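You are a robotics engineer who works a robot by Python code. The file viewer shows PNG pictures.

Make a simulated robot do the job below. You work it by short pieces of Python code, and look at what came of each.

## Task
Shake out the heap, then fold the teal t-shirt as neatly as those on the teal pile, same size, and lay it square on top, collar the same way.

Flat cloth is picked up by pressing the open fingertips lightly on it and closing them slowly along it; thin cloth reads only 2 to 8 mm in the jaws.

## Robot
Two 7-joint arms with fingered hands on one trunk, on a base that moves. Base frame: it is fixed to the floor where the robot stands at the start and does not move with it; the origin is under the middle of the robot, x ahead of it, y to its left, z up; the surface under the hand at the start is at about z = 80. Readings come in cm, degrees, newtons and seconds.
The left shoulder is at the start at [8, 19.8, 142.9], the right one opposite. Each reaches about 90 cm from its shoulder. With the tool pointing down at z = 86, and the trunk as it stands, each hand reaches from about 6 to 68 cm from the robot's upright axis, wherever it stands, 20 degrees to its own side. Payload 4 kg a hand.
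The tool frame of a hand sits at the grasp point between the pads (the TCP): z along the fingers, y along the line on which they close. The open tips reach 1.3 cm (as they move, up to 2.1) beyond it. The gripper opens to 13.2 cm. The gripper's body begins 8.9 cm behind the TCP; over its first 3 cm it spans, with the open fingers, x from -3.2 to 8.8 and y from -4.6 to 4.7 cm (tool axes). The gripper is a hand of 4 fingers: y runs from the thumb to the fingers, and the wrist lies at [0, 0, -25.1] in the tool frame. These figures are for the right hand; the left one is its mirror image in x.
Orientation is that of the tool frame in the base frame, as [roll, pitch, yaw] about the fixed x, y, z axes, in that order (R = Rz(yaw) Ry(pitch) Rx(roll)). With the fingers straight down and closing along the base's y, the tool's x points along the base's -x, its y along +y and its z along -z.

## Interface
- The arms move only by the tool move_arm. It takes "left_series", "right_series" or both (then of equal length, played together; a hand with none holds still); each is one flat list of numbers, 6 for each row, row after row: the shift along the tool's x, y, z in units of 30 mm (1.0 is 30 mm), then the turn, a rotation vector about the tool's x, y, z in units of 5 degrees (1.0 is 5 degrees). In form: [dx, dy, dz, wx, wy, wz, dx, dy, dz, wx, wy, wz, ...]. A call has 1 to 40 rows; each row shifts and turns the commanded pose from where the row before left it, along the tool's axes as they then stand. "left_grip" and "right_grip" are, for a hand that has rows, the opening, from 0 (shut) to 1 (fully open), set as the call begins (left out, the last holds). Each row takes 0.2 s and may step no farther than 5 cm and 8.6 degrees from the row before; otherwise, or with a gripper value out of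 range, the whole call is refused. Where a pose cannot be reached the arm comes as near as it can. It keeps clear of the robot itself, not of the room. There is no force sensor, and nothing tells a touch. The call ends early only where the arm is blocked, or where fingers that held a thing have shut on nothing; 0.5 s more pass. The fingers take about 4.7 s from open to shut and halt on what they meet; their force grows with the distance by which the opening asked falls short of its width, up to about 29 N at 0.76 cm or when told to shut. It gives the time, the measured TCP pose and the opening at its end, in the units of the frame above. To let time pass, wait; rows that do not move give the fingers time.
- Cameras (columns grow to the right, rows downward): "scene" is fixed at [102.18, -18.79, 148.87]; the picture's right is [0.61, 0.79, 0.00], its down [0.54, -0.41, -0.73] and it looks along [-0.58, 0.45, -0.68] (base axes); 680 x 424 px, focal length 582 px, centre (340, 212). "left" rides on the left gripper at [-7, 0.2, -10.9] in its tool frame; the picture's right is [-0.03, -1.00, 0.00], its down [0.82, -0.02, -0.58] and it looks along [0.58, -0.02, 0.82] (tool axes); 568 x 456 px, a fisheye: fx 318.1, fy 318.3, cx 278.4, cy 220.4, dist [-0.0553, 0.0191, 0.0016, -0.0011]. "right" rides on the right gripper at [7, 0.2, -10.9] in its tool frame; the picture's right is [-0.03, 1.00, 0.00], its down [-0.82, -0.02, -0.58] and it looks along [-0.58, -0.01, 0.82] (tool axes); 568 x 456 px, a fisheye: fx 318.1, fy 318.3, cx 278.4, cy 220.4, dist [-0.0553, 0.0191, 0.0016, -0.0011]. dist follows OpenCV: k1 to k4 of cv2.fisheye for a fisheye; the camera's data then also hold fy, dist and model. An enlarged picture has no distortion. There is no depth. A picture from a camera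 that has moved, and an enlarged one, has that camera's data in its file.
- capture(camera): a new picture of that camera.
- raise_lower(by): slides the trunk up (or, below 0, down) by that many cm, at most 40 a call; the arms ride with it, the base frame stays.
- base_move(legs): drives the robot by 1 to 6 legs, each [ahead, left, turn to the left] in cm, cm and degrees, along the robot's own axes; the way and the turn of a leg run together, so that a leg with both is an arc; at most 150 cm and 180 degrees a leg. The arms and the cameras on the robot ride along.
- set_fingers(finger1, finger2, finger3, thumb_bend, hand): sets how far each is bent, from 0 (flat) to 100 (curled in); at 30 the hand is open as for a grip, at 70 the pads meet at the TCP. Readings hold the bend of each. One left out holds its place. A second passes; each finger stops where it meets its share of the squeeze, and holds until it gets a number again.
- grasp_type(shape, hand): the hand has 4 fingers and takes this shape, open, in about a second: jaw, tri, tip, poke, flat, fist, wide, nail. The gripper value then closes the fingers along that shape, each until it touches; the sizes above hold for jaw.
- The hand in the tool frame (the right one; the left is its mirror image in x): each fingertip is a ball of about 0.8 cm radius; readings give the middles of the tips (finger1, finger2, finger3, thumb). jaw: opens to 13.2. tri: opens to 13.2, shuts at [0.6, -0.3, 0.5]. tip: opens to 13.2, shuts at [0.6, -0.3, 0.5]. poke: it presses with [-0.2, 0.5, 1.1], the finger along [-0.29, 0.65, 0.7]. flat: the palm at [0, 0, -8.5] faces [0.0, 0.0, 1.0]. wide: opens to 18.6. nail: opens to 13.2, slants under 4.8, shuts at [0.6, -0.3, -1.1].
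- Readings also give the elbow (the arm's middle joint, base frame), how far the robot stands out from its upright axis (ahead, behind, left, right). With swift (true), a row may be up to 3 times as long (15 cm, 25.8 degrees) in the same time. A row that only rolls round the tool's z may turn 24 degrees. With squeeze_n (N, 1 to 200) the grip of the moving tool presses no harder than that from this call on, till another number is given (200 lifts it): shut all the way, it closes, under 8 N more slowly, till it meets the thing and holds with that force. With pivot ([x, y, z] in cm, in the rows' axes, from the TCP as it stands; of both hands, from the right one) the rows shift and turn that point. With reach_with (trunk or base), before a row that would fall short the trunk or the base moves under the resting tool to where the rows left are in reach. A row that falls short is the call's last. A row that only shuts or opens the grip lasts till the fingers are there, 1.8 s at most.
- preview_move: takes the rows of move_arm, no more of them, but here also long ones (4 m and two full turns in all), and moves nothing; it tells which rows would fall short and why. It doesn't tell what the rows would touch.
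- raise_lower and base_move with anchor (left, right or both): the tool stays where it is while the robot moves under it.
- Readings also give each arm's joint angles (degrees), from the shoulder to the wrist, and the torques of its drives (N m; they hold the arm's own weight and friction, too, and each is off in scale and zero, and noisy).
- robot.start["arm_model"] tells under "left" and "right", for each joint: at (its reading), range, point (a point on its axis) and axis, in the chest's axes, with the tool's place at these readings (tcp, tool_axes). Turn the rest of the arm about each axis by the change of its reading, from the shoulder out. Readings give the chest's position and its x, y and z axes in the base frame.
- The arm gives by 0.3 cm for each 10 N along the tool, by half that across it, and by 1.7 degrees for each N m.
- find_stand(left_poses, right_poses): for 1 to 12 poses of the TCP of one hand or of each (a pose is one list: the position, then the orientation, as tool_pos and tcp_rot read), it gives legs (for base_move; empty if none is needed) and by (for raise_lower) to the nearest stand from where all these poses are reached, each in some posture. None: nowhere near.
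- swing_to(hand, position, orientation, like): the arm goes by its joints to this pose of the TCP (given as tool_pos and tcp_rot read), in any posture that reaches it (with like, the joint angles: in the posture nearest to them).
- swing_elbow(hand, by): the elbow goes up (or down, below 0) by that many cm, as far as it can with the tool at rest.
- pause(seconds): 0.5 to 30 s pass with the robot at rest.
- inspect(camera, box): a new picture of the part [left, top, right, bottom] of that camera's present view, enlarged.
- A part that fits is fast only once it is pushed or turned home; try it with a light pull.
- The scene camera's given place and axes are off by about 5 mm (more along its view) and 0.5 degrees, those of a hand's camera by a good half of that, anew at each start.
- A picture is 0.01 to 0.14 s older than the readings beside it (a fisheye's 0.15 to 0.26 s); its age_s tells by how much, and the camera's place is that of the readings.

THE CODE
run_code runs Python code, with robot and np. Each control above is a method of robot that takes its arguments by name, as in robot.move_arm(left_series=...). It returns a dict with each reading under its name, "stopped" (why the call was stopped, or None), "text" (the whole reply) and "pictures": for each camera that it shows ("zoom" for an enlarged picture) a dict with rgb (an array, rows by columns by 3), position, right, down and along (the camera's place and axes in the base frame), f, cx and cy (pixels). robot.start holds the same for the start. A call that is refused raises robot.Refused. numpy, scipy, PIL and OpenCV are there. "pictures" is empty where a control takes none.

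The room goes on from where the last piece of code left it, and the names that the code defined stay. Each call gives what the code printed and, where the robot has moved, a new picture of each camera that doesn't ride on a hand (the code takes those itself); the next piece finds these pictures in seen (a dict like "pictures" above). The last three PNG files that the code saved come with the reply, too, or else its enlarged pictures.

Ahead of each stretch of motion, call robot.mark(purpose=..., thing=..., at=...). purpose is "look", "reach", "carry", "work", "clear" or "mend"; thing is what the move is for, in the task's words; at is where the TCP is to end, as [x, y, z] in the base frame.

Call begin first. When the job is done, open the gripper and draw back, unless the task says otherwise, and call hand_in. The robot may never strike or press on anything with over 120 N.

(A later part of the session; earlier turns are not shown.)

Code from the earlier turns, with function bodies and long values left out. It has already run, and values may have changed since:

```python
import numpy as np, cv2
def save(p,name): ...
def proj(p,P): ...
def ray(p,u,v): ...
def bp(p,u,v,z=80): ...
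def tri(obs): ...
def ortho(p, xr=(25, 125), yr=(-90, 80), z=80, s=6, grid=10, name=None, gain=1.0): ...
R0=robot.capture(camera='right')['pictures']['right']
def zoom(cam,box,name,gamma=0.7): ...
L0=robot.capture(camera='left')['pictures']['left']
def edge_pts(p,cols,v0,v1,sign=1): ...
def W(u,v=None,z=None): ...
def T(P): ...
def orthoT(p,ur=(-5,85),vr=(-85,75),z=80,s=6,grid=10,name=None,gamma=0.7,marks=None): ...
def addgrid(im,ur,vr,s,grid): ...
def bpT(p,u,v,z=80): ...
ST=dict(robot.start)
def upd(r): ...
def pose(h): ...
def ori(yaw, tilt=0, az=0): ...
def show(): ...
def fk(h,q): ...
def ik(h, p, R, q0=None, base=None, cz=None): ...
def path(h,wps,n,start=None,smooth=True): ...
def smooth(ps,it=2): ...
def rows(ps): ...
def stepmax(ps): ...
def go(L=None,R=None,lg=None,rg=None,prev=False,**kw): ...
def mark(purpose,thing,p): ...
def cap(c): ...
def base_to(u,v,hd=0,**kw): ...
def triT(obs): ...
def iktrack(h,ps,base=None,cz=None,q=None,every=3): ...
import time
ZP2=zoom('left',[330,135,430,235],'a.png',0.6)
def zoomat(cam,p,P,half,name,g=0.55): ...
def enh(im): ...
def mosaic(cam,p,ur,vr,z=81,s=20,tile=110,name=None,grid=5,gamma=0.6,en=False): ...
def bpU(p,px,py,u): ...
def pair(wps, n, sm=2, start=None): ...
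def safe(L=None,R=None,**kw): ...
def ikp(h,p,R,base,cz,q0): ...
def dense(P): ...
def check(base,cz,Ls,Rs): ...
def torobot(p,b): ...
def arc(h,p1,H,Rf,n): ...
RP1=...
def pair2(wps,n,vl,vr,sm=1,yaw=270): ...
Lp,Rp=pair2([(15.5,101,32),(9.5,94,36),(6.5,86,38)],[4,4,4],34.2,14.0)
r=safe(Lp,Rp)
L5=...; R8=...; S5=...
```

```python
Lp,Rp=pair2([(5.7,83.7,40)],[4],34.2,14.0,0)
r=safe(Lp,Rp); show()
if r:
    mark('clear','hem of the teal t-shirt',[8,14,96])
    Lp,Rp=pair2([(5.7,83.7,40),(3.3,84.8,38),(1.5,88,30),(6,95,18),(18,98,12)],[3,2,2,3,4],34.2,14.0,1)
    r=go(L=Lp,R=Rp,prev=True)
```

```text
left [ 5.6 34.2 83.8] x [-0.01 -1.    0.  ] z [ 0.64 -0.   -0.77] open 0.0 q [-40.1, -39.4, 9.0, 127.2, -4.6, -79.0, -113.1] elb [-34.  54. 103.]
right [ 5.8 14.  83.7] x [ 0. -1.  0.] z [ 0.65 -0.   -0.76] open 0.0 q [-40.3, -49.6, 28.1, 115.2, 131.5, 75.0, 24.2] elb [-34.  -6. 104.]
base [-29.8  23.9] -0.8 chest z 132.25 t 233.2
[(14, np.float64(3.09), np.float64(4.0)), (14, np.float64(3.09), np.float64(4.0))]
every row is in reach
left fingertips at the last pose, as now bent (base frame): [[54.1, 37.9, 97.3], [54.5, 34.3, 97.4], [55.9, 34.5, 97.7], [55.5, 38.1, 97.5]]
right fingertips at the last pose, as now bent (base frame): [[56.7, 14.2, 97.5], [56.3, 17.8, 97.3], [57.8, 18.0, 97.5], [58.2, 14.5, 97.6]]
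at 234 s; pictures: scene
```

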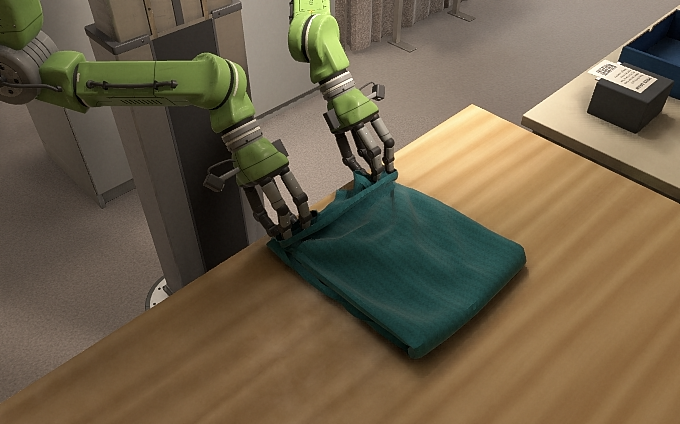

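```python
Lp,Rp=pair2([(5.7,83.7,40),(3.3,84.8,38),(1.5,88,30),(5,95,20)],[3,2,2,3],34.2,14.0,1)
r=safe(Lp,Rp,lg=0.16,rg=0.16); show(); print(ST['left_joint torques'],ST['right_joint torques'])
if r:
    L5=cap('left'); R8=cap('right'); S5=cap('scene'); save(L5,'b.png'); 
    Zb=zoom('scene',[255,160,545,375],'c.png',0.5)
    m=mosaic('scene',S5,(-5,45),(0,50),z=81.5,s=16,name='a.png',gamma=0.5,tile=130,grid=5)
```

```text
left [ 5.1 34.2 94.9] x [-0. -1.  0.] z [ 0.34  0.   -0.94] open 2.05 q [-27.4, -37.8, 41.3, 124.9, 46.1, -142.7, -100.8] elb [-27.  47. 102.]
right [ 5.  14.  94.9] x [ 0. -1. -0.] z [ 0.34  0.   -0.94] open 2.18 q [-28.0, -51.0, 59.0, 113.8, 123.8, 130.1, -23.5] elb [-28.   1. 106.]
base [-29.8  23.9] -0.8 chest z 132.18 t 240.4
[0.37, 2.46, 6.12, 7.63, -0.31, -0.01, 0.0] [0.2, 1.56, 7.29, 6.46, -0.13, -0.43, 0.0]
at 240 s; pictures: scene, b.png, c.png, a.png
```

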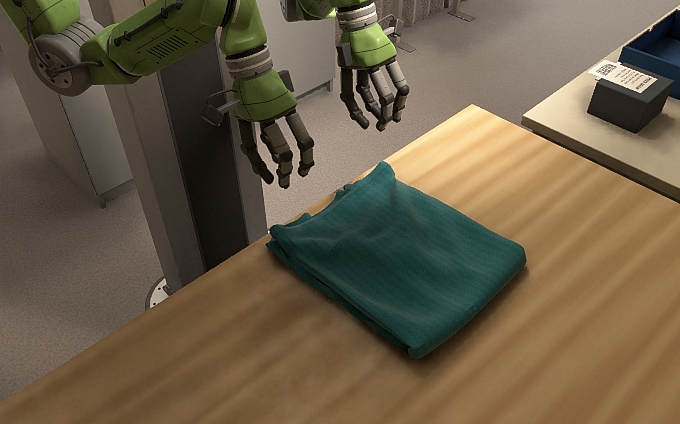

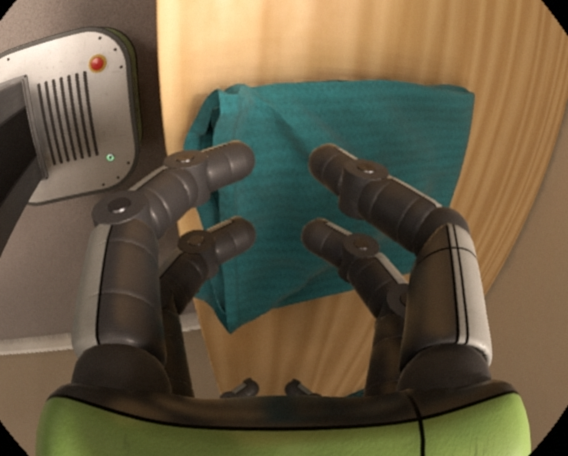

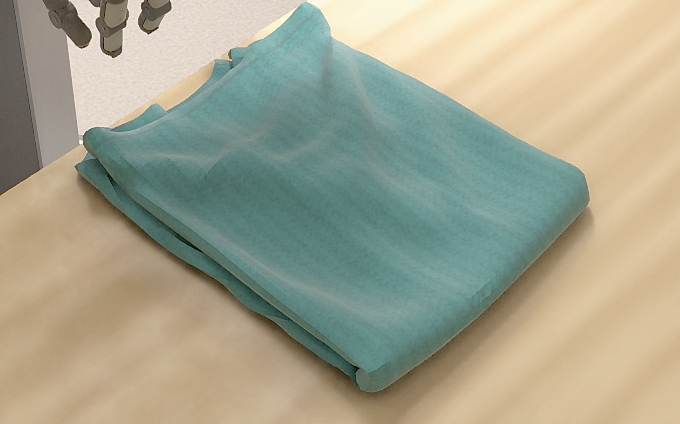

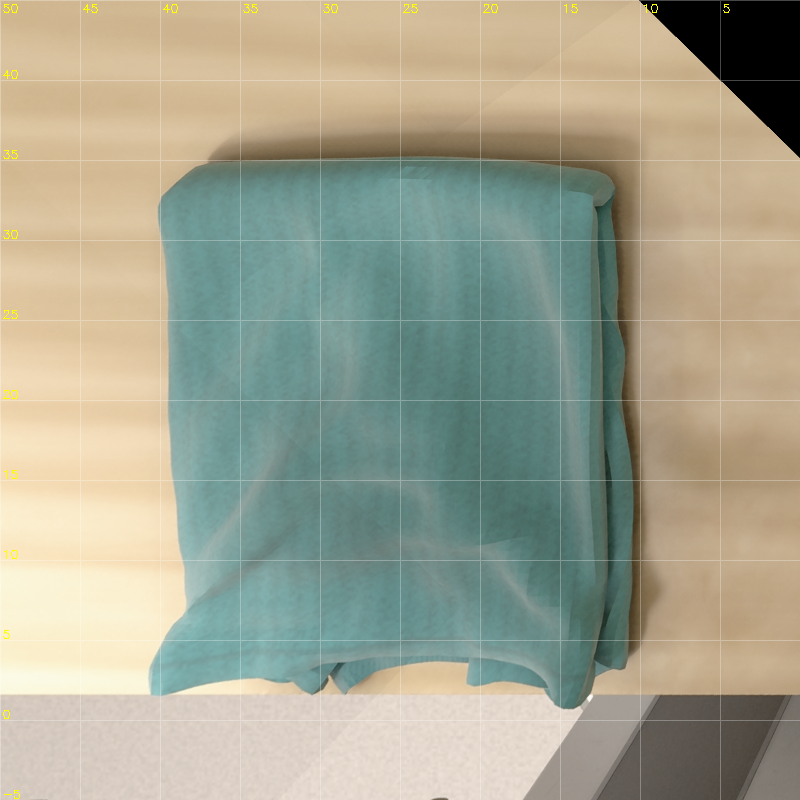

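```python
print('leg foot',bpT(R0,91,119,0),'skirting',bpT(R0,50,5,0),bpT(R0,98,160,0))
Lr=torobot(L0,[-0.21,-0.2,0])
for uv in [(288,125),(300,103),(355,97),(410,110),(426,150),(300,230),(283,170)]: print(uv,np.round(bp(Lr,*uv,27),1),np.round(bp(Lr,*uv,10),1))
# pile
for nm,a,b in [('neck l',(32,232),(256,135)),('neck r',(93,163),(479,131)),('die nl',(342,297),(327,525)),('die nr',(365,247),(476,525)),('die fl',(231,260),(335,372)),('far r',(150,139),(625,160))]:
    P=W(68-b[1]/16,-32-b[0]/16,85); uv=proj(RP1,P)
    print(nm,triT([(ZP2,*a),(RP1,*uv)]))
save(R8,'c.png')
for uv in [(473,95),(240,85),(218,92)]: print(bpT(L5,*uv,81.5))
```

```text
leg foot [  6.  -83.3   0. ] skirting [-49.  -89.1   0. ] [ 24.5 -87.2   0. ]
(288, 125) [17.8 23.  27. ] [12.3 22.3 10. ]
(300, 103) [24.3 20.  27. ] [20.1 18.7 10. ]
(355, 97) [27.1  5.1 27. ] [23.5  0.8 10. ]
(410, 110) [ 25.2 -11.8  27. ] [ 21.2 -19.5  10. ]
(426, 150) [ 13.3 -19.8  27. ] [  6.8 -29.1  10. ]
(300, 230) [-18.   17.6  27. ] [-30.8  15.9  10. ]
(283, 170) [ 3.8 23.9 27. ] [-4.5 23.4 10. ]
neck l (array([ 61.1, -49.4,  83.5]), [0.38, 0.38])
neck r (array([ 61.2, -63.7,  83.8]), [0.34, 0.34])
die nl (array([ 35.6, -58.3,  81. ]), [0.2, 0.2])
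die nr (array([ 34.7, -51.8,  89.7]), [0.19, 0.19])
die fl (array([ 44.6, -52.5,  84.9]), [0.36, 0.36])
far r (array([ 57.7, -69.8,  84.9]), [0.64, 0.64])
[35.1 36.5 81.5]
[ 6.7 36.6 81.5]
[ 5.  36.2 81.5]
at 240 s; pictures: c.png
```

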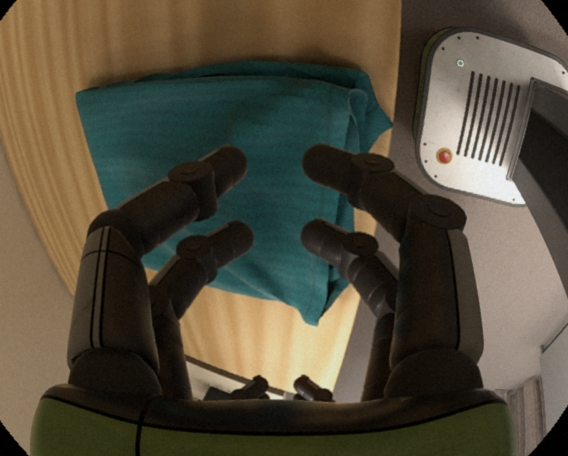

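```python
print(bpT(R8,76,95,81.5))
mark('reach','crease of the folded teal t-shirt',[33.5,14.3,82])
r=base_to(-21,24,0)
Lp,Rp=pair2([(24,95,5),(33.5,91,-10)],[4,4],33.8,14.3,1)
r=safe(Lp,Rp,lg=0.42,rg=0.42); show()
if r:
    L5=cap('left'); R8=cap('right'); S5=cap('scene')
    a=mosaic('left',L5,(20,42),(17,45),z=81.5,s=24,name='b.png',gamma=0.5,tile=130,grid=5,en=True)
    a=mosaic('right',R8,(20,42),(4,32),z=81.5,s=24,name='c.png',gamma=0.5,tile=130,grid=5,en=True)
```

```text
[36.8 11.6 81.5]
left [33.2 33.8 91.2] x [-0. -1.  0.] z [-0.17 -0.   -0.99] open 5.41 q [-11.7, 16.0, 44.8, 45.6, 69.6, -156.4, -100.4] elb [  8.  40. 111.]
right [33.2 14.3 91.2] x [ 0. -1.  0.] z [-0.17 -0.   -0.98] open 5.5 q [-10.8, 12.8, 54.8, 35.3, 121.8, 147.9, -48.6] elb [  7.   8. 113.]
base [-21.1  24.3] 0.0 chest z 132.18 t 244.3
at 244 s; pictures: scene, b.png, c.png
```

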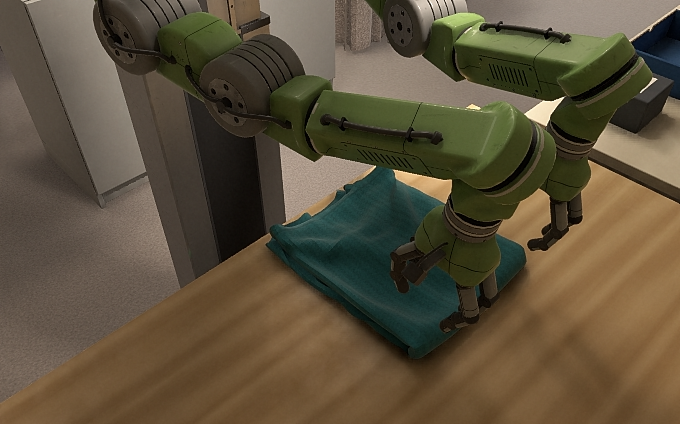

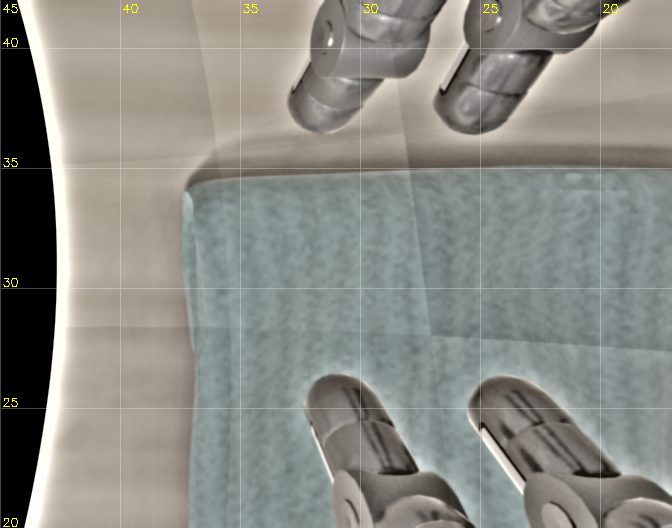

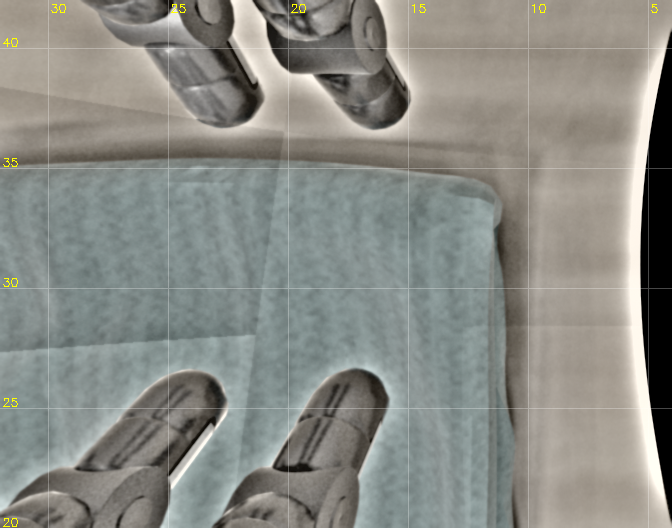

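```python
Lp,Rp=pair2([(33.5,85,-10),(33.5,81.85,-10)],[3,3],33.7,14.8,1)
r=safe(Lp,Rp,lg=0.31,rg=0.31); show(); print(ST['left_tool_pos'],ST['right_tool_pos'])
if r:
    L5=cap('left'); R8=cap('right'); save(L5,'b.png'); save(R8,'c.png')
```

```text
left [33.6 33.7 81.9] x [-0. -1.  0.] z [-0.17  0.   -0.99] open 4.11 q [-11.7, 22.0, 25.3, 47.5, 50.1, -131.6, -120.2] elb [  8.  40. 108.]
right [33.6 14.9 81.9] x [ 0. -1.  0.] z [-0.17 -0.   -0.98] open 4.05 q [-11.4, 19.3, 33.2, 40.3, 135.9, 128.4, -34.3] elb [  8.   9. 109.]
base [-21.1  24.3] 0.0 chest z 132.11 t 246.0
[70.64, 37.52, 81.9] [72.89, 18.81, 81.93]
at 246 s; pictures: scene, b.png, c.png
```

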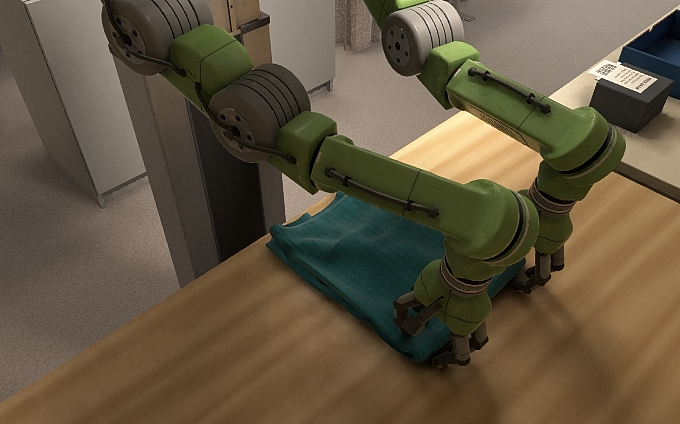

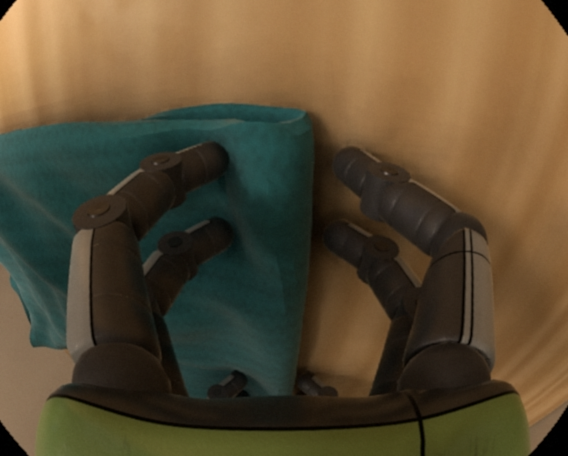

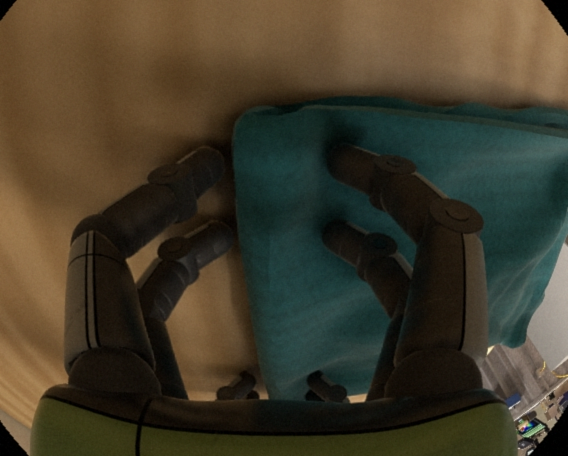

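```python
Lp,Rp=pair2([(31.8,81.7,-10),(31.8,81.7,-10)],[7,3],33.7,14.8,0)
r=safe(Lp,Rp,lg=0,rg=0); show(); print(ST['left_fingertips'],ST['right_fingertips'])
L5=cap('left'); R8=cap('right'); save(L5,'b.png'); save(R8,'c.png')
```

```text
left [32.  33.6 81.9] x [ 0.01 -1.   -0.  ] z [-0.17  0.   -0.99] open 0.55 q [-12.2, 17.2, 28.9, 50.2, 52.0, -134.3, -117.4] elb [  6.  40. 107.]
right [32.  14.9 82. ] x [-0.01 -1.   -0.  ] z [-0.17  0.   -0.99] open 0.29 q [-11.6, 13.9, 36.9, 43.8, 134.7, 130.8, -35.1] elb [  6.   9. 108.]
base [-21.1  24.3] 0.0 chest z 132.09 t 248.3
[[-1.82, 1.34, 0.43], [1.71, 1.26, 0.29], [1.82, -0.74, 0.38], [-1.82, -0.59, 0.47]] [[1.89, 1.31, 0.5], [-1.78, 1.0, 0.34], [-1.73, -0.82, 0.41], [1.8, -0.63, 0.47]]
at 248 s; pictures: scene, b.png, c.png
```

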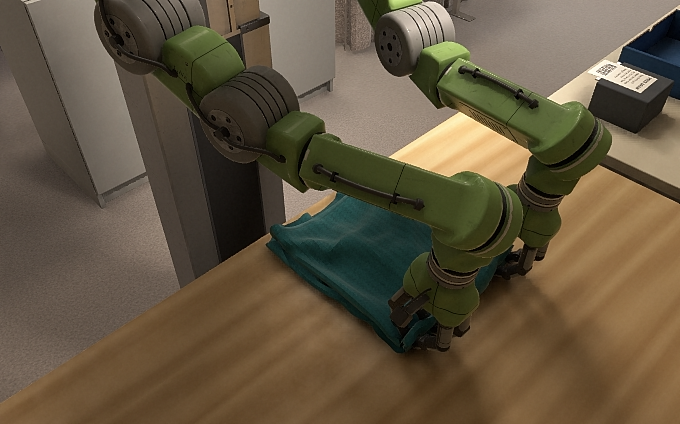

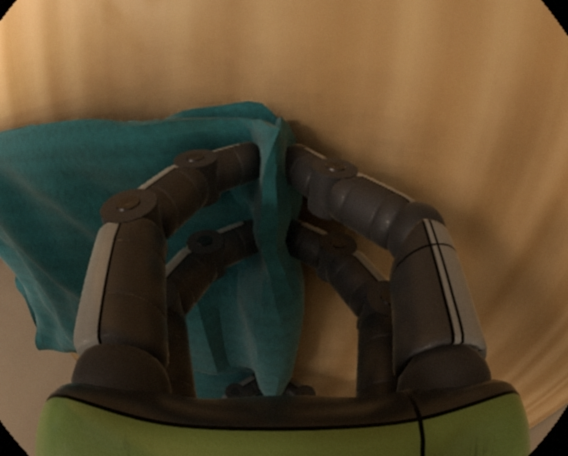

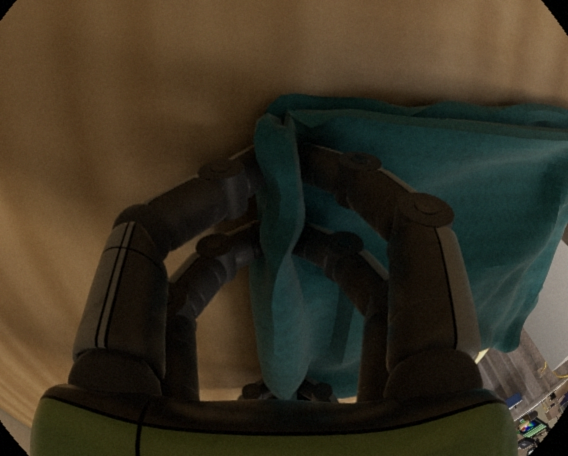

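```python
mark('carry','folded teal t-shirt to the teal pile',[27.5,-65.4,87])
Lp,Rp=pair2([(31,88,-3),(30.5,100,18),(36,111,42)],[4,6,6],33.8,14.6,2)
r=safe(Lp,Rp)
if r:
    r=upd(robot.raise_lower(by=10.5)); show()
    L5=cap('left'); R8=cap('right'); S5=cap('scene'); save(L5,'b.png'); save(R8,'c.png')
```

```text
left [ 35.9  33.9 121.1] x [-0. -1. -0.] z [ 0.66 -0.   -0.75] open 0.55 q [-17.8, -3.7, 50.5, 99.4, 37.4, -133.7, -120.5] elb [ -0.  40. 117.]
right [ 35.9  14.6 121. ] x [ 0. -1.  0.] z [ 0.66 -0.   -0.75] open 0.33 q [-17.3, -14.4, 67.0, 87.9, 124.8, 124.4, -32.4] elb [ -2.   8. 119.]
base [-21.1  24.3] 0.0 chest z 142.32 t 255.1
at 256 s; pictures: scene, b.png, c.png
```

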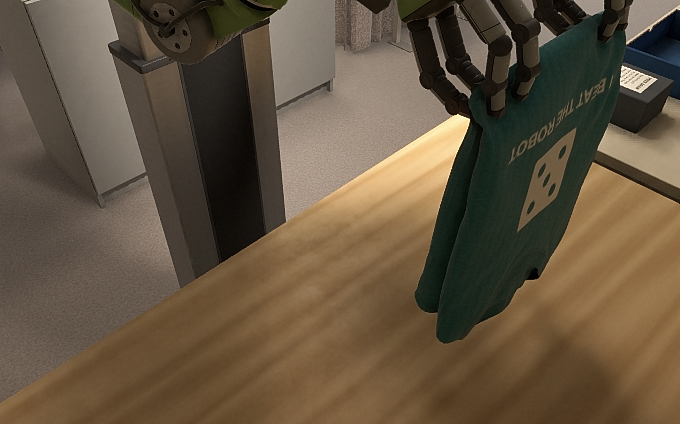

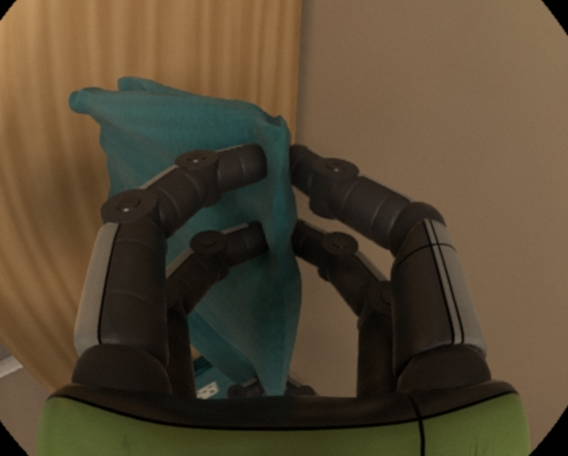

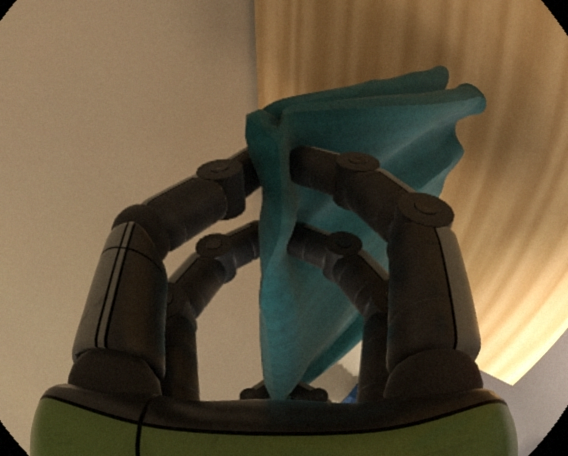

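```python
print('collar-half corner',triT([(S5,443,342),(R8,443,68)]),'hem corner',triT([(S5,422,310),(R8,481,93)]))
print(bpU(S5,535,279,37),bpU(S5,475,318,37))
print(ikp('left',[65,-46.3,120],ori(270,60),(-20,-43,0),142.3,ST['left_joint angles'])[:2],ikp('left',[27.5,-46.3,87],ori(270,35),(-20,-43,0),142.3,ST['left_joint angles'])[:2],ikp('right',[27.5,-65.5,87],ori(270,35),(-20,-43,0),142.3,ST['right_joint angles'])[:2])
r=base_to(-20,-43,0); show()
L5=cap('left'); R8=cap('right'); save(L5,'b.png'); save(R8,'c.png')
```

```text
collar-half corner (array([37.5, 11. , 89.9]), [0.34, 0.34]) hem corner (array([32.5, 12.9, 89.8]), [0.49, 0.49])
[37.  37.1 79.9] [37.  19.8 86. ]
(array([ -23.,   47.,   28.,   27.,  -12.,  -55., -135.]), 0.0) (array([ -42.,  -16.,   33.,   73.,   -4.,  -77., -110.]), 0.0) (array([  5.,  -9., -11., 116., 162.,  71., -24.]), 0.67)
left [ 37.2 -33.8 121.2] x [ 0. -1.  0.] z [ 0.67 -0.   -0.75] open 0.55 q [-17.8, -3.8, 50.5, 99.6, 37.4, -133.6, -120.5] elb [  1. -28. 117.]
right [ 37.3 -53.1 121.1] x [ 0. -1.  0.] z [ 0.67  0.   -0.75] open 0.33 q [-17.2, -14.6, 66.8, 88.3, 125.1, 124.2, -32.2] elb [ -1. -60. 119.]
base [-19.6 -43.5] 0.0 chest z 142.31 t 259.9
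at 261 s; pictures: scene, b.png, c.png
```

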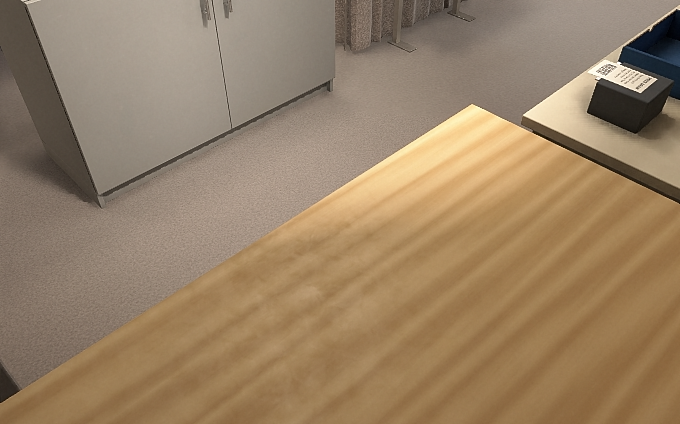

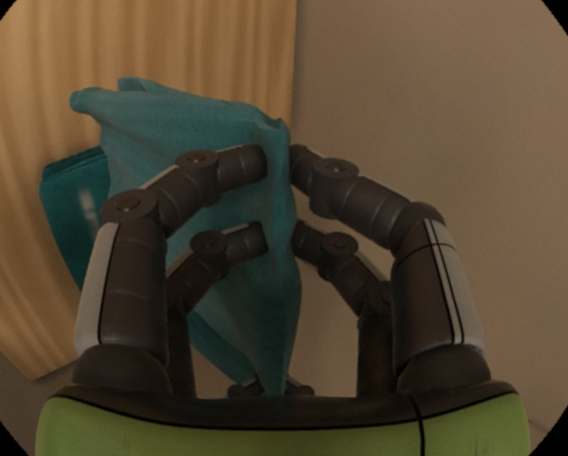

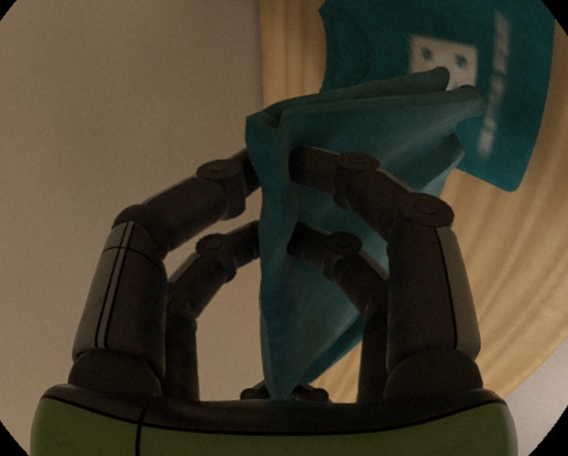

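```python
RA=R8; LA=L5
ZRa=zoom('right',[300,0,568,220],'a.png',0.5)
ZLa=zoom('left',[25,130,145,300],'a.png',0.5)
mA=mosaic('right',R8,(18,68),(-80,-32),z=85.3,s=14,name='a.png',gamma=0.5,tile=130,grid=5)
Lp,Rp=pair2([(50,122,48),(64.5,121,55)],[6,7],-46.2,-65.4,0)
Lp=smooth(path('left',[([50,-42,122],ori(270,48)),([64.5,-46.2,121],ori(270,55))],[6,7]),2)
Rp=smooth(path('right',[([50,-61.2,122],ori(270,48)),([64.5,-65.4,121],ori(270,55))],[6,7]),2)
r=safe(Lp,Rp); show()
if r:
    time.sleep(1.5)
    L5=cap('left'); R8=cap('right'); save(L5,'b.png'); save(R8,'c.png')
```

```text
left [ 64.6 -46.4 121. ] x [-0. -1. -0.] z [ 0.82 -0.   -0.58] open 0.53 q [-22.4, 51.6, 13.3, 46.4, -1.5, -70.6, -136.6] elb [ 16. -35. 128.]
right [ 64.5 -65.6 121. ] x [ 0. -1. -0.] z [ 0.82  0.   -0.57] open 0.35 q [2.5, 34.5, 30.7, 52.5, 161.8, 73.6, -22.8] elb [ 15. -64. 125.]
base [-19.6 -43.5] 0.0 chest z 142.31 t 264.4
at 266 s; pictures: scene, a.png, b.png, c.png
```

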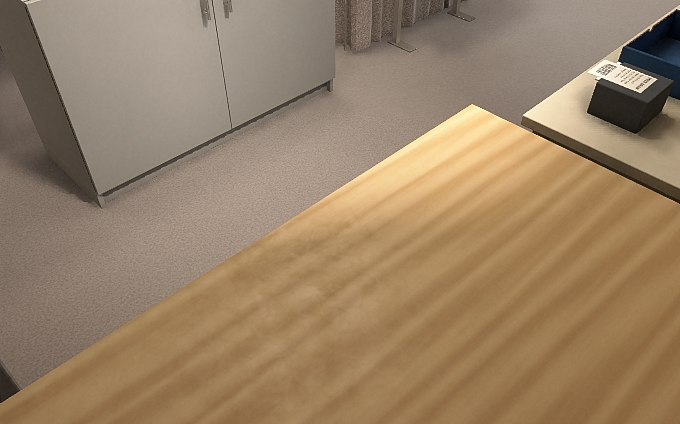

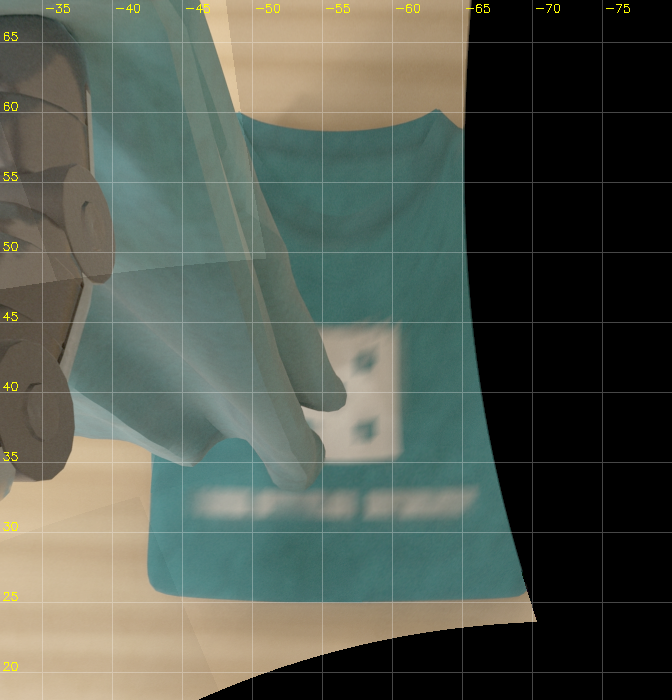

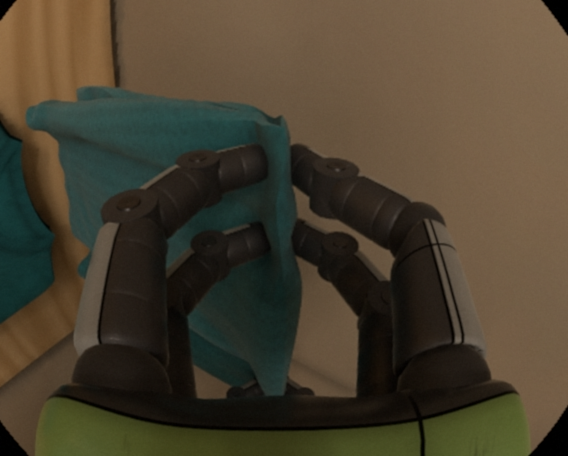

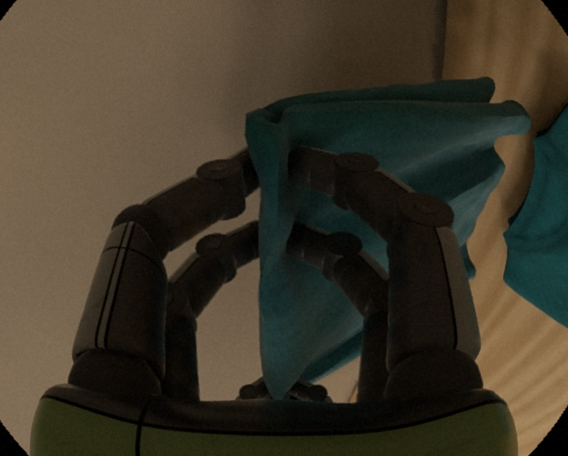

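```python
Lp,Rp=pair2([(65,116.8,55),(58,115,50),(45,103.5,40),(34,93,33),(29.5,88.3,32)],[3,4,7,6,4],-46.3,-65.5,1)
r=safe(Lp,Rp); show()
if r:
    L5=cap('left'); R8=cap('right'); save(L5,'b.png'); save(R8,'c.png')
```

```text
left [ 29.5 -46.2  88.4] x [ 0. -1.  0.] z [ 0.54 -0.   -0.84] open 0.53 q [-39.2, -7.7, 20.3, 83.8, 3.7, -84.6, -114.1] elb [ -8. -27. 110.]
right [ 29.4 -65.4  88.5] x [-0. -1.  0.] z [ 0.53 -0.   -0.85] open 0.33 q [4.4, -29.2, 34.5, 89.1, 162.0, 73.2, -25.1] elb [-15. -63. 111.]
base [-19.6 -43.5] 0.0 chest z 142.1 t 270.9
at 271 s; pictures: scene, b.png, c.png
```

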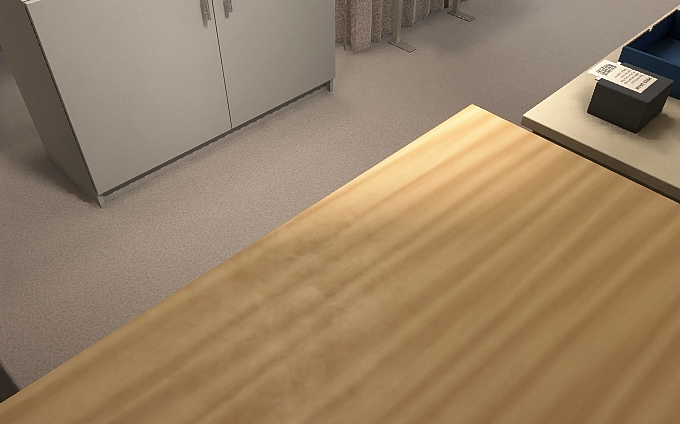

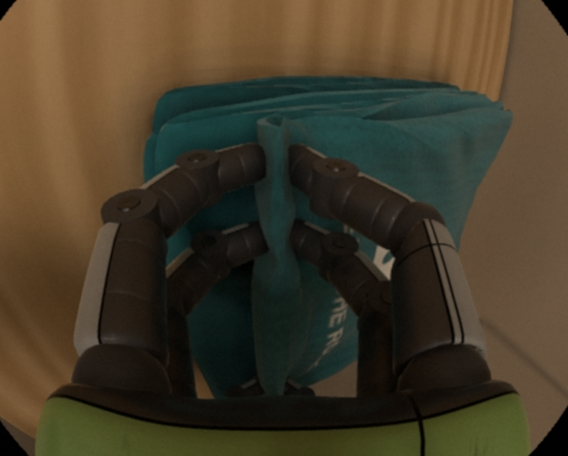

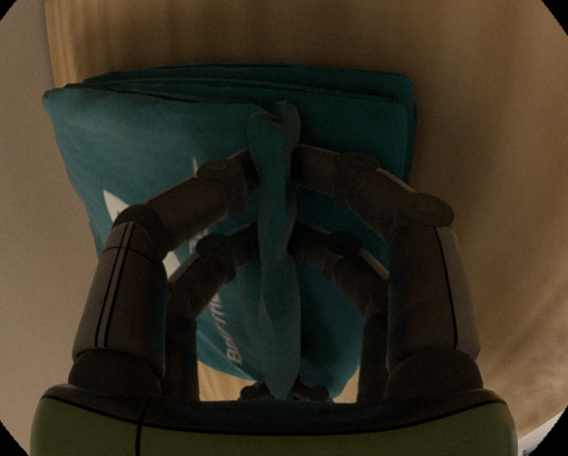

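```python
Za=zoom('left',[380,40,540,200],'b.png',0.5)
Zb=zoom('right',[25,30,185,190],'c.png',0.5)
print('pile near corners',bpT(L5,160,128,85.3),bpT(R8,405,102,85.3),bpT(L5,160,95,81),bpT(R8,410,76,81))
for z in (85.5,86.5,87.5): print(z,'far corners',bpT(L5,511,115,z),bpT(R8,43,95,z),'side',bpT(L5,400,118,z),bpT(R8,150,99,z))
print('crease ends',triT([(L5,265,390),(R8,272,112)]),triT([(L5,270,120),(R8,283,395)]))
```

```text
pile near corners [ 25.7 -43.1  85.3] [ 25.6 -69.7  85.3] [ 26.7 -42.6  81. ] [ 26.2 -70.3  81. ]
85.5 far corners [ 68.3 -45.3  85.5] [ 67.2 -69.5  85.5] side [ 40.7 -44.5  85.5] [ 41.1 -68.5  85.5]
86.5 far corners [ 64.6 -44.8  86.5] [ 63.5 -69.7  86.5] side [ 39.2 -44.1  86.5] [ 39.7 -68.8  86.5]
87.5 far corners [ 60.8 -44.3  87.5] [ 59.9 -69.9  87.5] side [ 37.8 -43.7  87.5] [ 38.2 -69.2  87.5]
crease ends (array([ 30.3, -68.8,  86.6]), [0.46, 0.46]) (array([ 30.2, -43.2,  87. ]), [0.31, 0.31])
at 271 s; pictures: b.png, c.png
```

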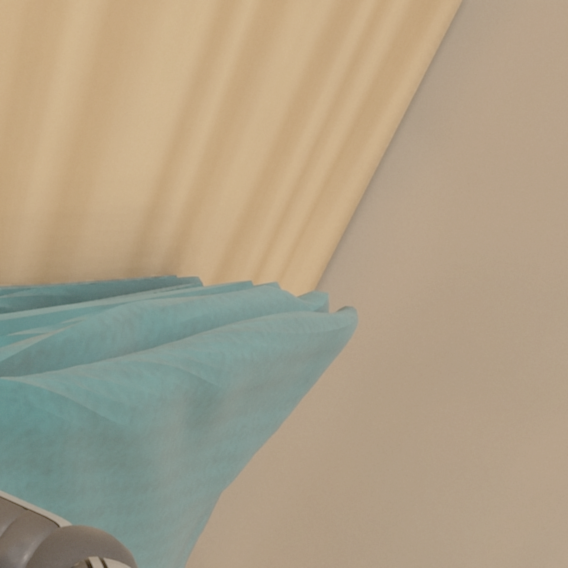

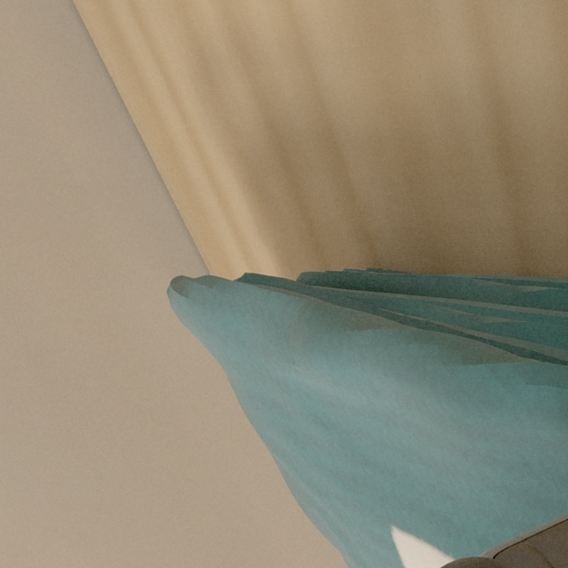

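```python
Lp,Rp=pair2([(27.1,87.5,32)],[5],-46.4,-65.7,0)
r=safe(Lp,Rp); show()
if r:
    L5=cap('left'); R8=cap('right')
    for z in (86.5,87.5): print(z,'far corners?',proj(L5,W(58,-43,z)).round(),proj(R8,W(58,-70,z)).round())
    save(L5,'b.png'); save(R8,'c.png')
```

```text
left [ 27.3 -46.5  87.9] x [ 0.   -1.    0.01] z [ 0.54 -0.   -0.84] open 0.51 q [-41.8, -10.5, 20.4, 85.8, 2.7, -84.9, -111.0] elb [ -9. -26. 110.]
right [ 27.4 -65.7  87.9] x [ 0.   -1.    0.01] z [ 0.53 -0.   -0.85] open 0.33 q [5.4, -32.5, 33.8, 91.5, 163.3, 71.3, -25.8] elb [-17. -63. 111.]
base [-19.6 -43.5] 0.0 chest z 142.1 t 272.5
86.5 far corners? [509. 101.] [47. 94.]
87.5 far corners? [516. 104.] [39. 98.]
at 272 s; pictures: scene, b.png, c.png
```

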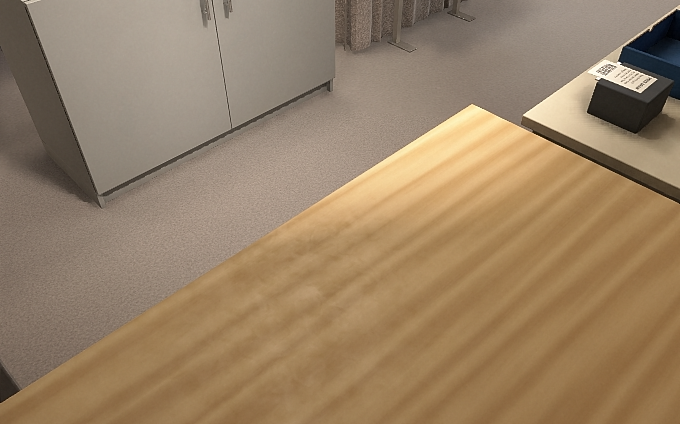

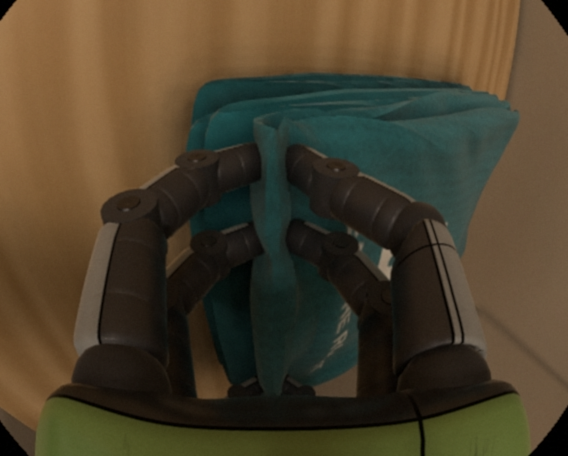

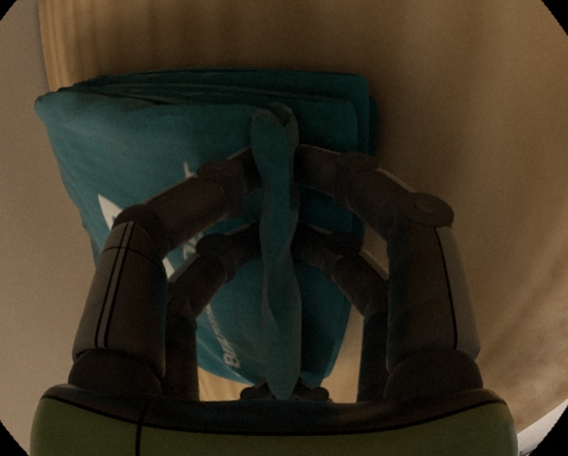

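```python
print(bpT(L5,208,116,85.5),bpT(R8,355,101,85.5),bpT(L5,199,88,81),bpT(R8,366,76,81))
Lp,Rp=pair2([(26.6,88.3,32)],[2],-46.4,-65.7,0)
r=safe(Lp,Rp)
mark('clear','folded teal t-shirt on the pile',[40,-65,108])
Lp=smooth(path('left',[([26.5,-46.4,88.8],ori(270,32)),([24.6,-46.4,91],ori(270,30)),([24,-46,96],ori(270,22)),([40,-40,107],ori(270,0))],[3,2,2,7]),1)
Rp=smooth(path('right',[([26.5,-65.7,88.8],ori(270,32)),([24.6,-65.7,91],ori(270,30)),([24,-65.7,96],ori(270,22)),([40,-66,107],ori(270,0))],[3,2,2,7]),1)
r=go(L=Lp,R=Rp,prev=True)
```

```text
[ 25.3 -43.1  85.5] [ 25.3 -69.8  85.5] [ 26.5 -42.8  81. ] [ 26.3 -70.2  81. ]
[(14, np.float64(2.9), np.float64(3.79)), (14, np.float64(2.77), np.float64(3.79))]
every row is in reach
left fingertips at the last pose, as now bent (base frame): [[84.4, -33.4, 106.4], [84.9, -37.0, 106.4], [86.8, -36.8, 106.1], [86.2, -33.2, 106.2]]
right fingertips at the last pose, as now bent (base frame): [[88.1, -62.7, 106.2], [87.9, -59.1, 106.3], [89.7, -58.9, 106.2], [89.9, -62.5, 106.0]]
at 273 s; pictures: scene
```

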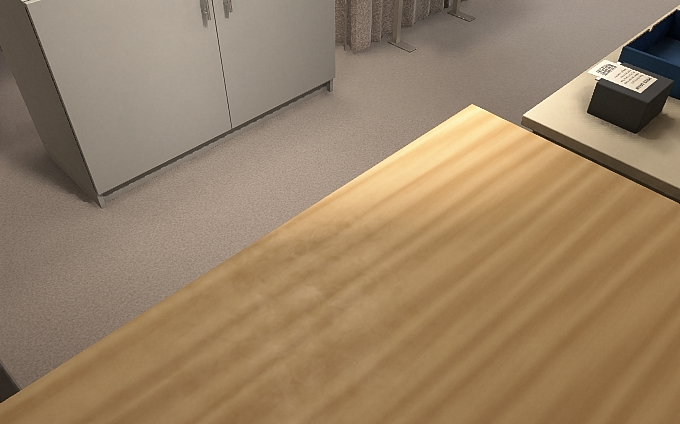

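```python
r=go(L=Lp[:8],R=Rp[:8],lg=0.22,rg=0.22); show()
if not r['stopped']:
    r=go(L=[pose('left')]+Lp[8:],R=[pose('right')]+Rp[8:],lg=1,rg=1); show()
time.sleep(2)
L5=cap('left'); R8=cap('right'); save(L5,'c.png')
mA=mosaic('left',L5,(18,68),(-80,-32),z=87,s=16,name='a.png',gamma=0.5,tile=130,grid=5)
mB=mosaic('right',R8,(18,68),(-80,-32),z=87,s=16,name='b.png',gamma=0.5,tile=130,grid=5)
```

```text
left [ 24.6 -45.9  95.5] x [-0.01 -1.   -0.  ] z [ 0.37  0.   -0.93] open 3.1 q [-39.5, -13.8, 33.5, 91.4, 24.4, -115.1, -105.8] elb [ -8. -27. 111.]
right [ 24.6 -65.8  95.6] x [-0.01 -1.    0.  ] z [ 0.37 -0.01 -0.93] open 2.82 q [5.0, -36.9, 48.4, 96.7, 148.7, 104.3, -37.1] elb [-15. -63. 113.]
base [-19.6 -43.5] 0.0 chest z 142.09 t 276.0
left [ 40.  -40.  107.1] x [ 0. -1. -0.] z [-0.  0. -1.] open 13.07 q [-17.8, 27.1, 38.4, 48.0, 61.5, -149.9, -100.7] elb [ 12. -31. 124.]
right [ 39.9 -65.9 106.9] x [ 0. -1.  0.] z [-0.01 -0.   -1.  ] open 13.16 q [3.1, 15.3, 58.1, 37.5, 122.5, 144.5, -60.4] elb [ 10. -64. 125.]
base [-19.6 -43.5] 0.0 chest z 142.24 t 278.0
at 278 s; pictures: scene, c.png, a.png, b.png
```

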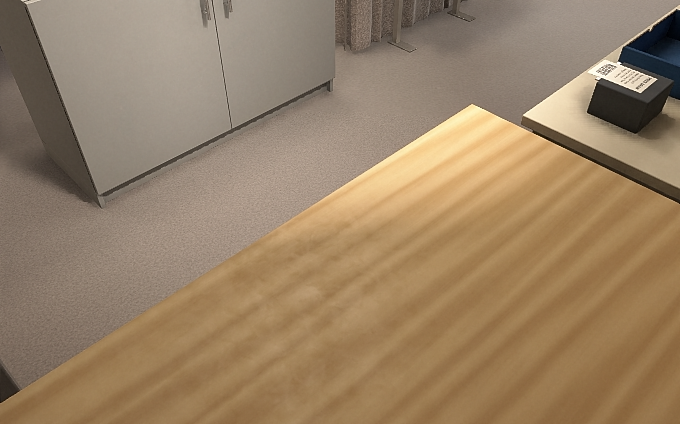

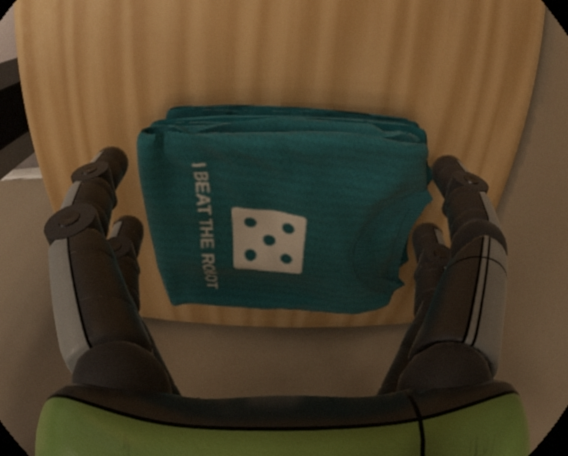

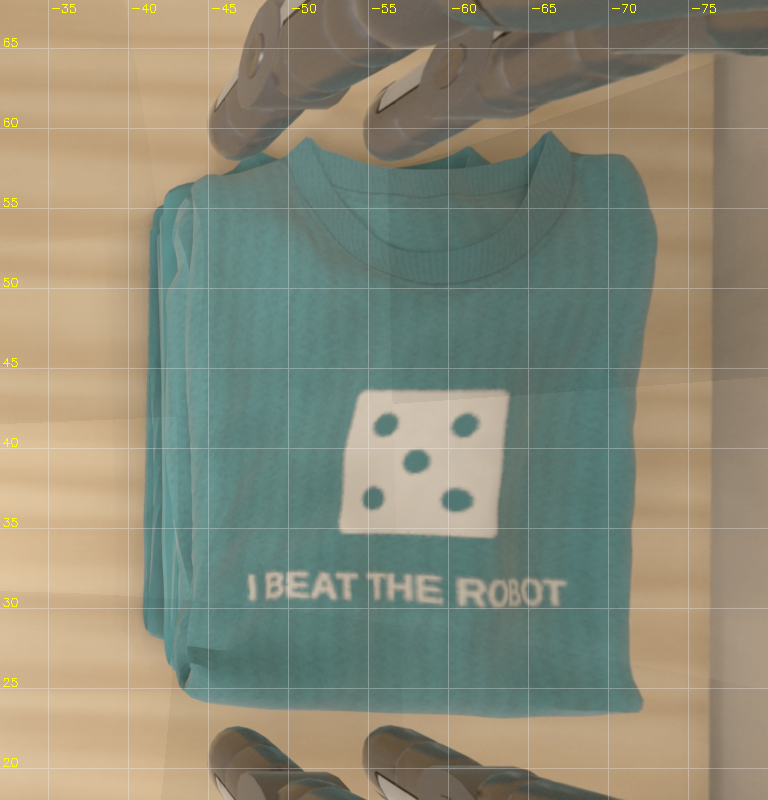

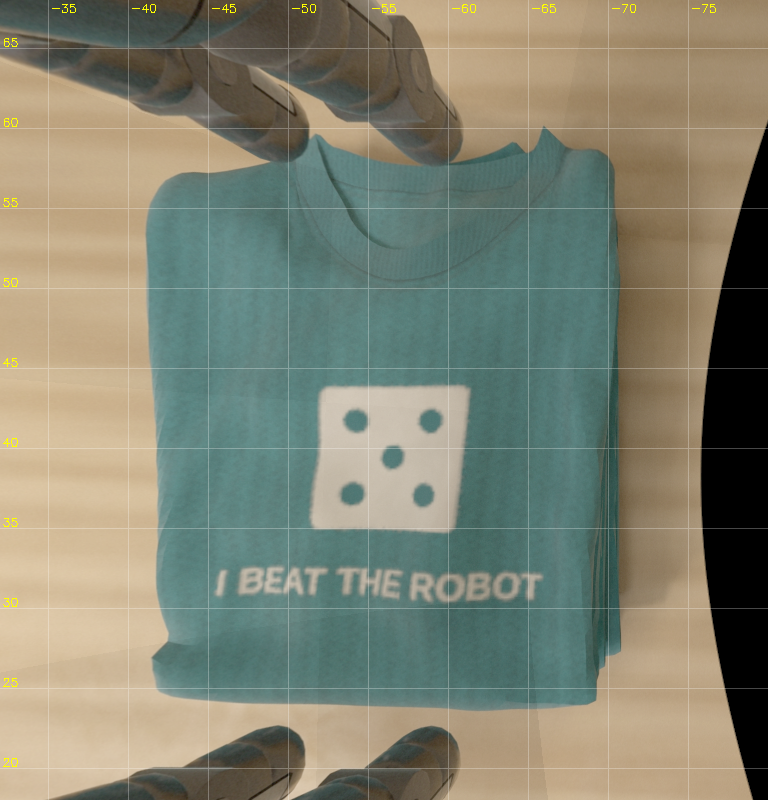

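```python
Za=zoom('left',[125,80,445,330],'b.png',0.5)
uvc=proj(R8,W(42,-56,87)); Zb=zoom('right',[int(uvc[0]-165),0,int(uvc[0]+165),300],'c.png',0.5)
ur=(20,64); vr=(-75,-37); s=16
A_=mosaic('left',L5,(14,70),(-86,-30),z=87,s=s,grid=0); B2=mosaic('right',R8,(14,70),(-86,-30),z=87,s=s,grid=0)
def hp(im):
    g=im[...,1].astype(np.float32); g=np.log(g+5); return cv2.GaussianBlur(g,(0,0),1.5)-cv2.GaussianBlur(g,(0,0),7)
ga,gb=hp(A_),hp(B2); ca,cb=T(L5['position']),T(R8['position'])
us=np.arange(ur[1],ur[0],-1/8); vs=np.arange(vr[1],vr[0],-1/8); U,V=np.meshgrid(us,vs,indexing='ij')
def samp(g,c,z,du=0):
    k=(c[2]-87)/(c[2]-z); uu=c[0]+(U-c[0])*k+du; vv=c[1]+(V-c[1])*k
    return cv2.remap(g,((-30-vv)*s).astype(np.float32),((70-uu)*s).astype(np.float32),cv2.INTER_LINEAR)
zs=np.arange(84,92.1,0.1); bl=lambda x:cv2.GaussianBlur(x,(0,0),9)
best=None
for du in (0.15,0.25,0.35):
    C=[]
    for z in zs:
        a=np.clip(samp(ga,ca,z),-.03,.03); b=np.clip(samp(gb,cb,z,du),-.03,.03); C.append(bl(a*b)/np.sqrt(bl(a*a)*bl(b*b)+1e-12))
    C=np.array(C); best=C if best is None else np.maximum(best,C)
Hm=zs[best.argmax(0)]; Q=best.max(0)
for u in range(57,23,-3):
    print(u,' '.join('%5.1f%s'%(Hm[int((ur[1]-u)*8),int((vr[1]-v)*8)],' ' if Q[int((ur[1]-u)*8),int((vr[1]-v)*8)]>0.4 else '?') for v in range(-45,-70,-3)))
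def ot(pa,pb):
    return triT([(L5,*proj(L5,W(68-pa[1]/16,-32-pa[0]/16,87))),(R8,*proj(R8,W(68-pb[1]/16,-32-pb[0]/16,87)))])
for nm,a,b in [('collar tip l',(307,137),(317,134)),('collar tip r',(550,131),(544,127)),('far r',(628,156),(603,152)),('far l',(200,178),(175,174)),('near r',(642,708),(595,702)),('near l',(188,692),(158,690))]: print(nm,ot(a,b))
```

```text
57  86.4   85.9?  86.9?  86.9   85.9   84.2   85.6   85.6   88.1 
54  85.5?  85.8?  84.1?  87.2?  87.3   89.3?  86.3?  88.8?  85.9?
51  90.0?  88.8   88.7   87.6   88.1?  89.0   89.1   89.1   88.2 
48  84.0   88.6   88.7   84.8   88.9   89.0   84.9   84.9   89.8?
45  89.3?  88.7   88.9   88.9   88.9   88.9   88.8   91.1?  88.8 
42  86.2   88.8   88.7?  88.5   88.4   88.7   88.8   88.0   86.4 
39  89.5?  88.6   88.3   88.2   88.1   88.8   88.8   88.0   91.6 
36  89.4?  88.6?  88.4   88.1   84.3   88.8   88.9   88.0   86.3?
33  85.8?  88.3   88.3   88.4   84.4   89.3   88.1   88.1   91.9?
30  88.6   88.3   88.4   88.4   88.5   89.3   89.4   88.2   91.9 
27  88.1   89.9   91.3   88.6   88.6   88.8   92.0   91.5   88.3?
24  86.9   86.1   85.7   86.7   85.5   86.7   89.0   89.2   89.1 
collar tip l (array([ 59.8, -51.5,  86.5]), [0.08, 0.08])
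collar tip r (array([ 59.7, -66.1,  87.3]), [0.1, 0.1])
far r (array([ 57.6, -69.8,  88.2]), [0.1, 0.1])
far l (array([ 56.4, -44.1,  88.1]), [0.1, 0.1])
near r (array([ 25. , -69.4,  89.1]), [0.17, 0.17])
near l (array([ 25.5, -43.3,  88.4]), [0.06, 0.06])
at 278 s; pictures: b.png, c.png
```

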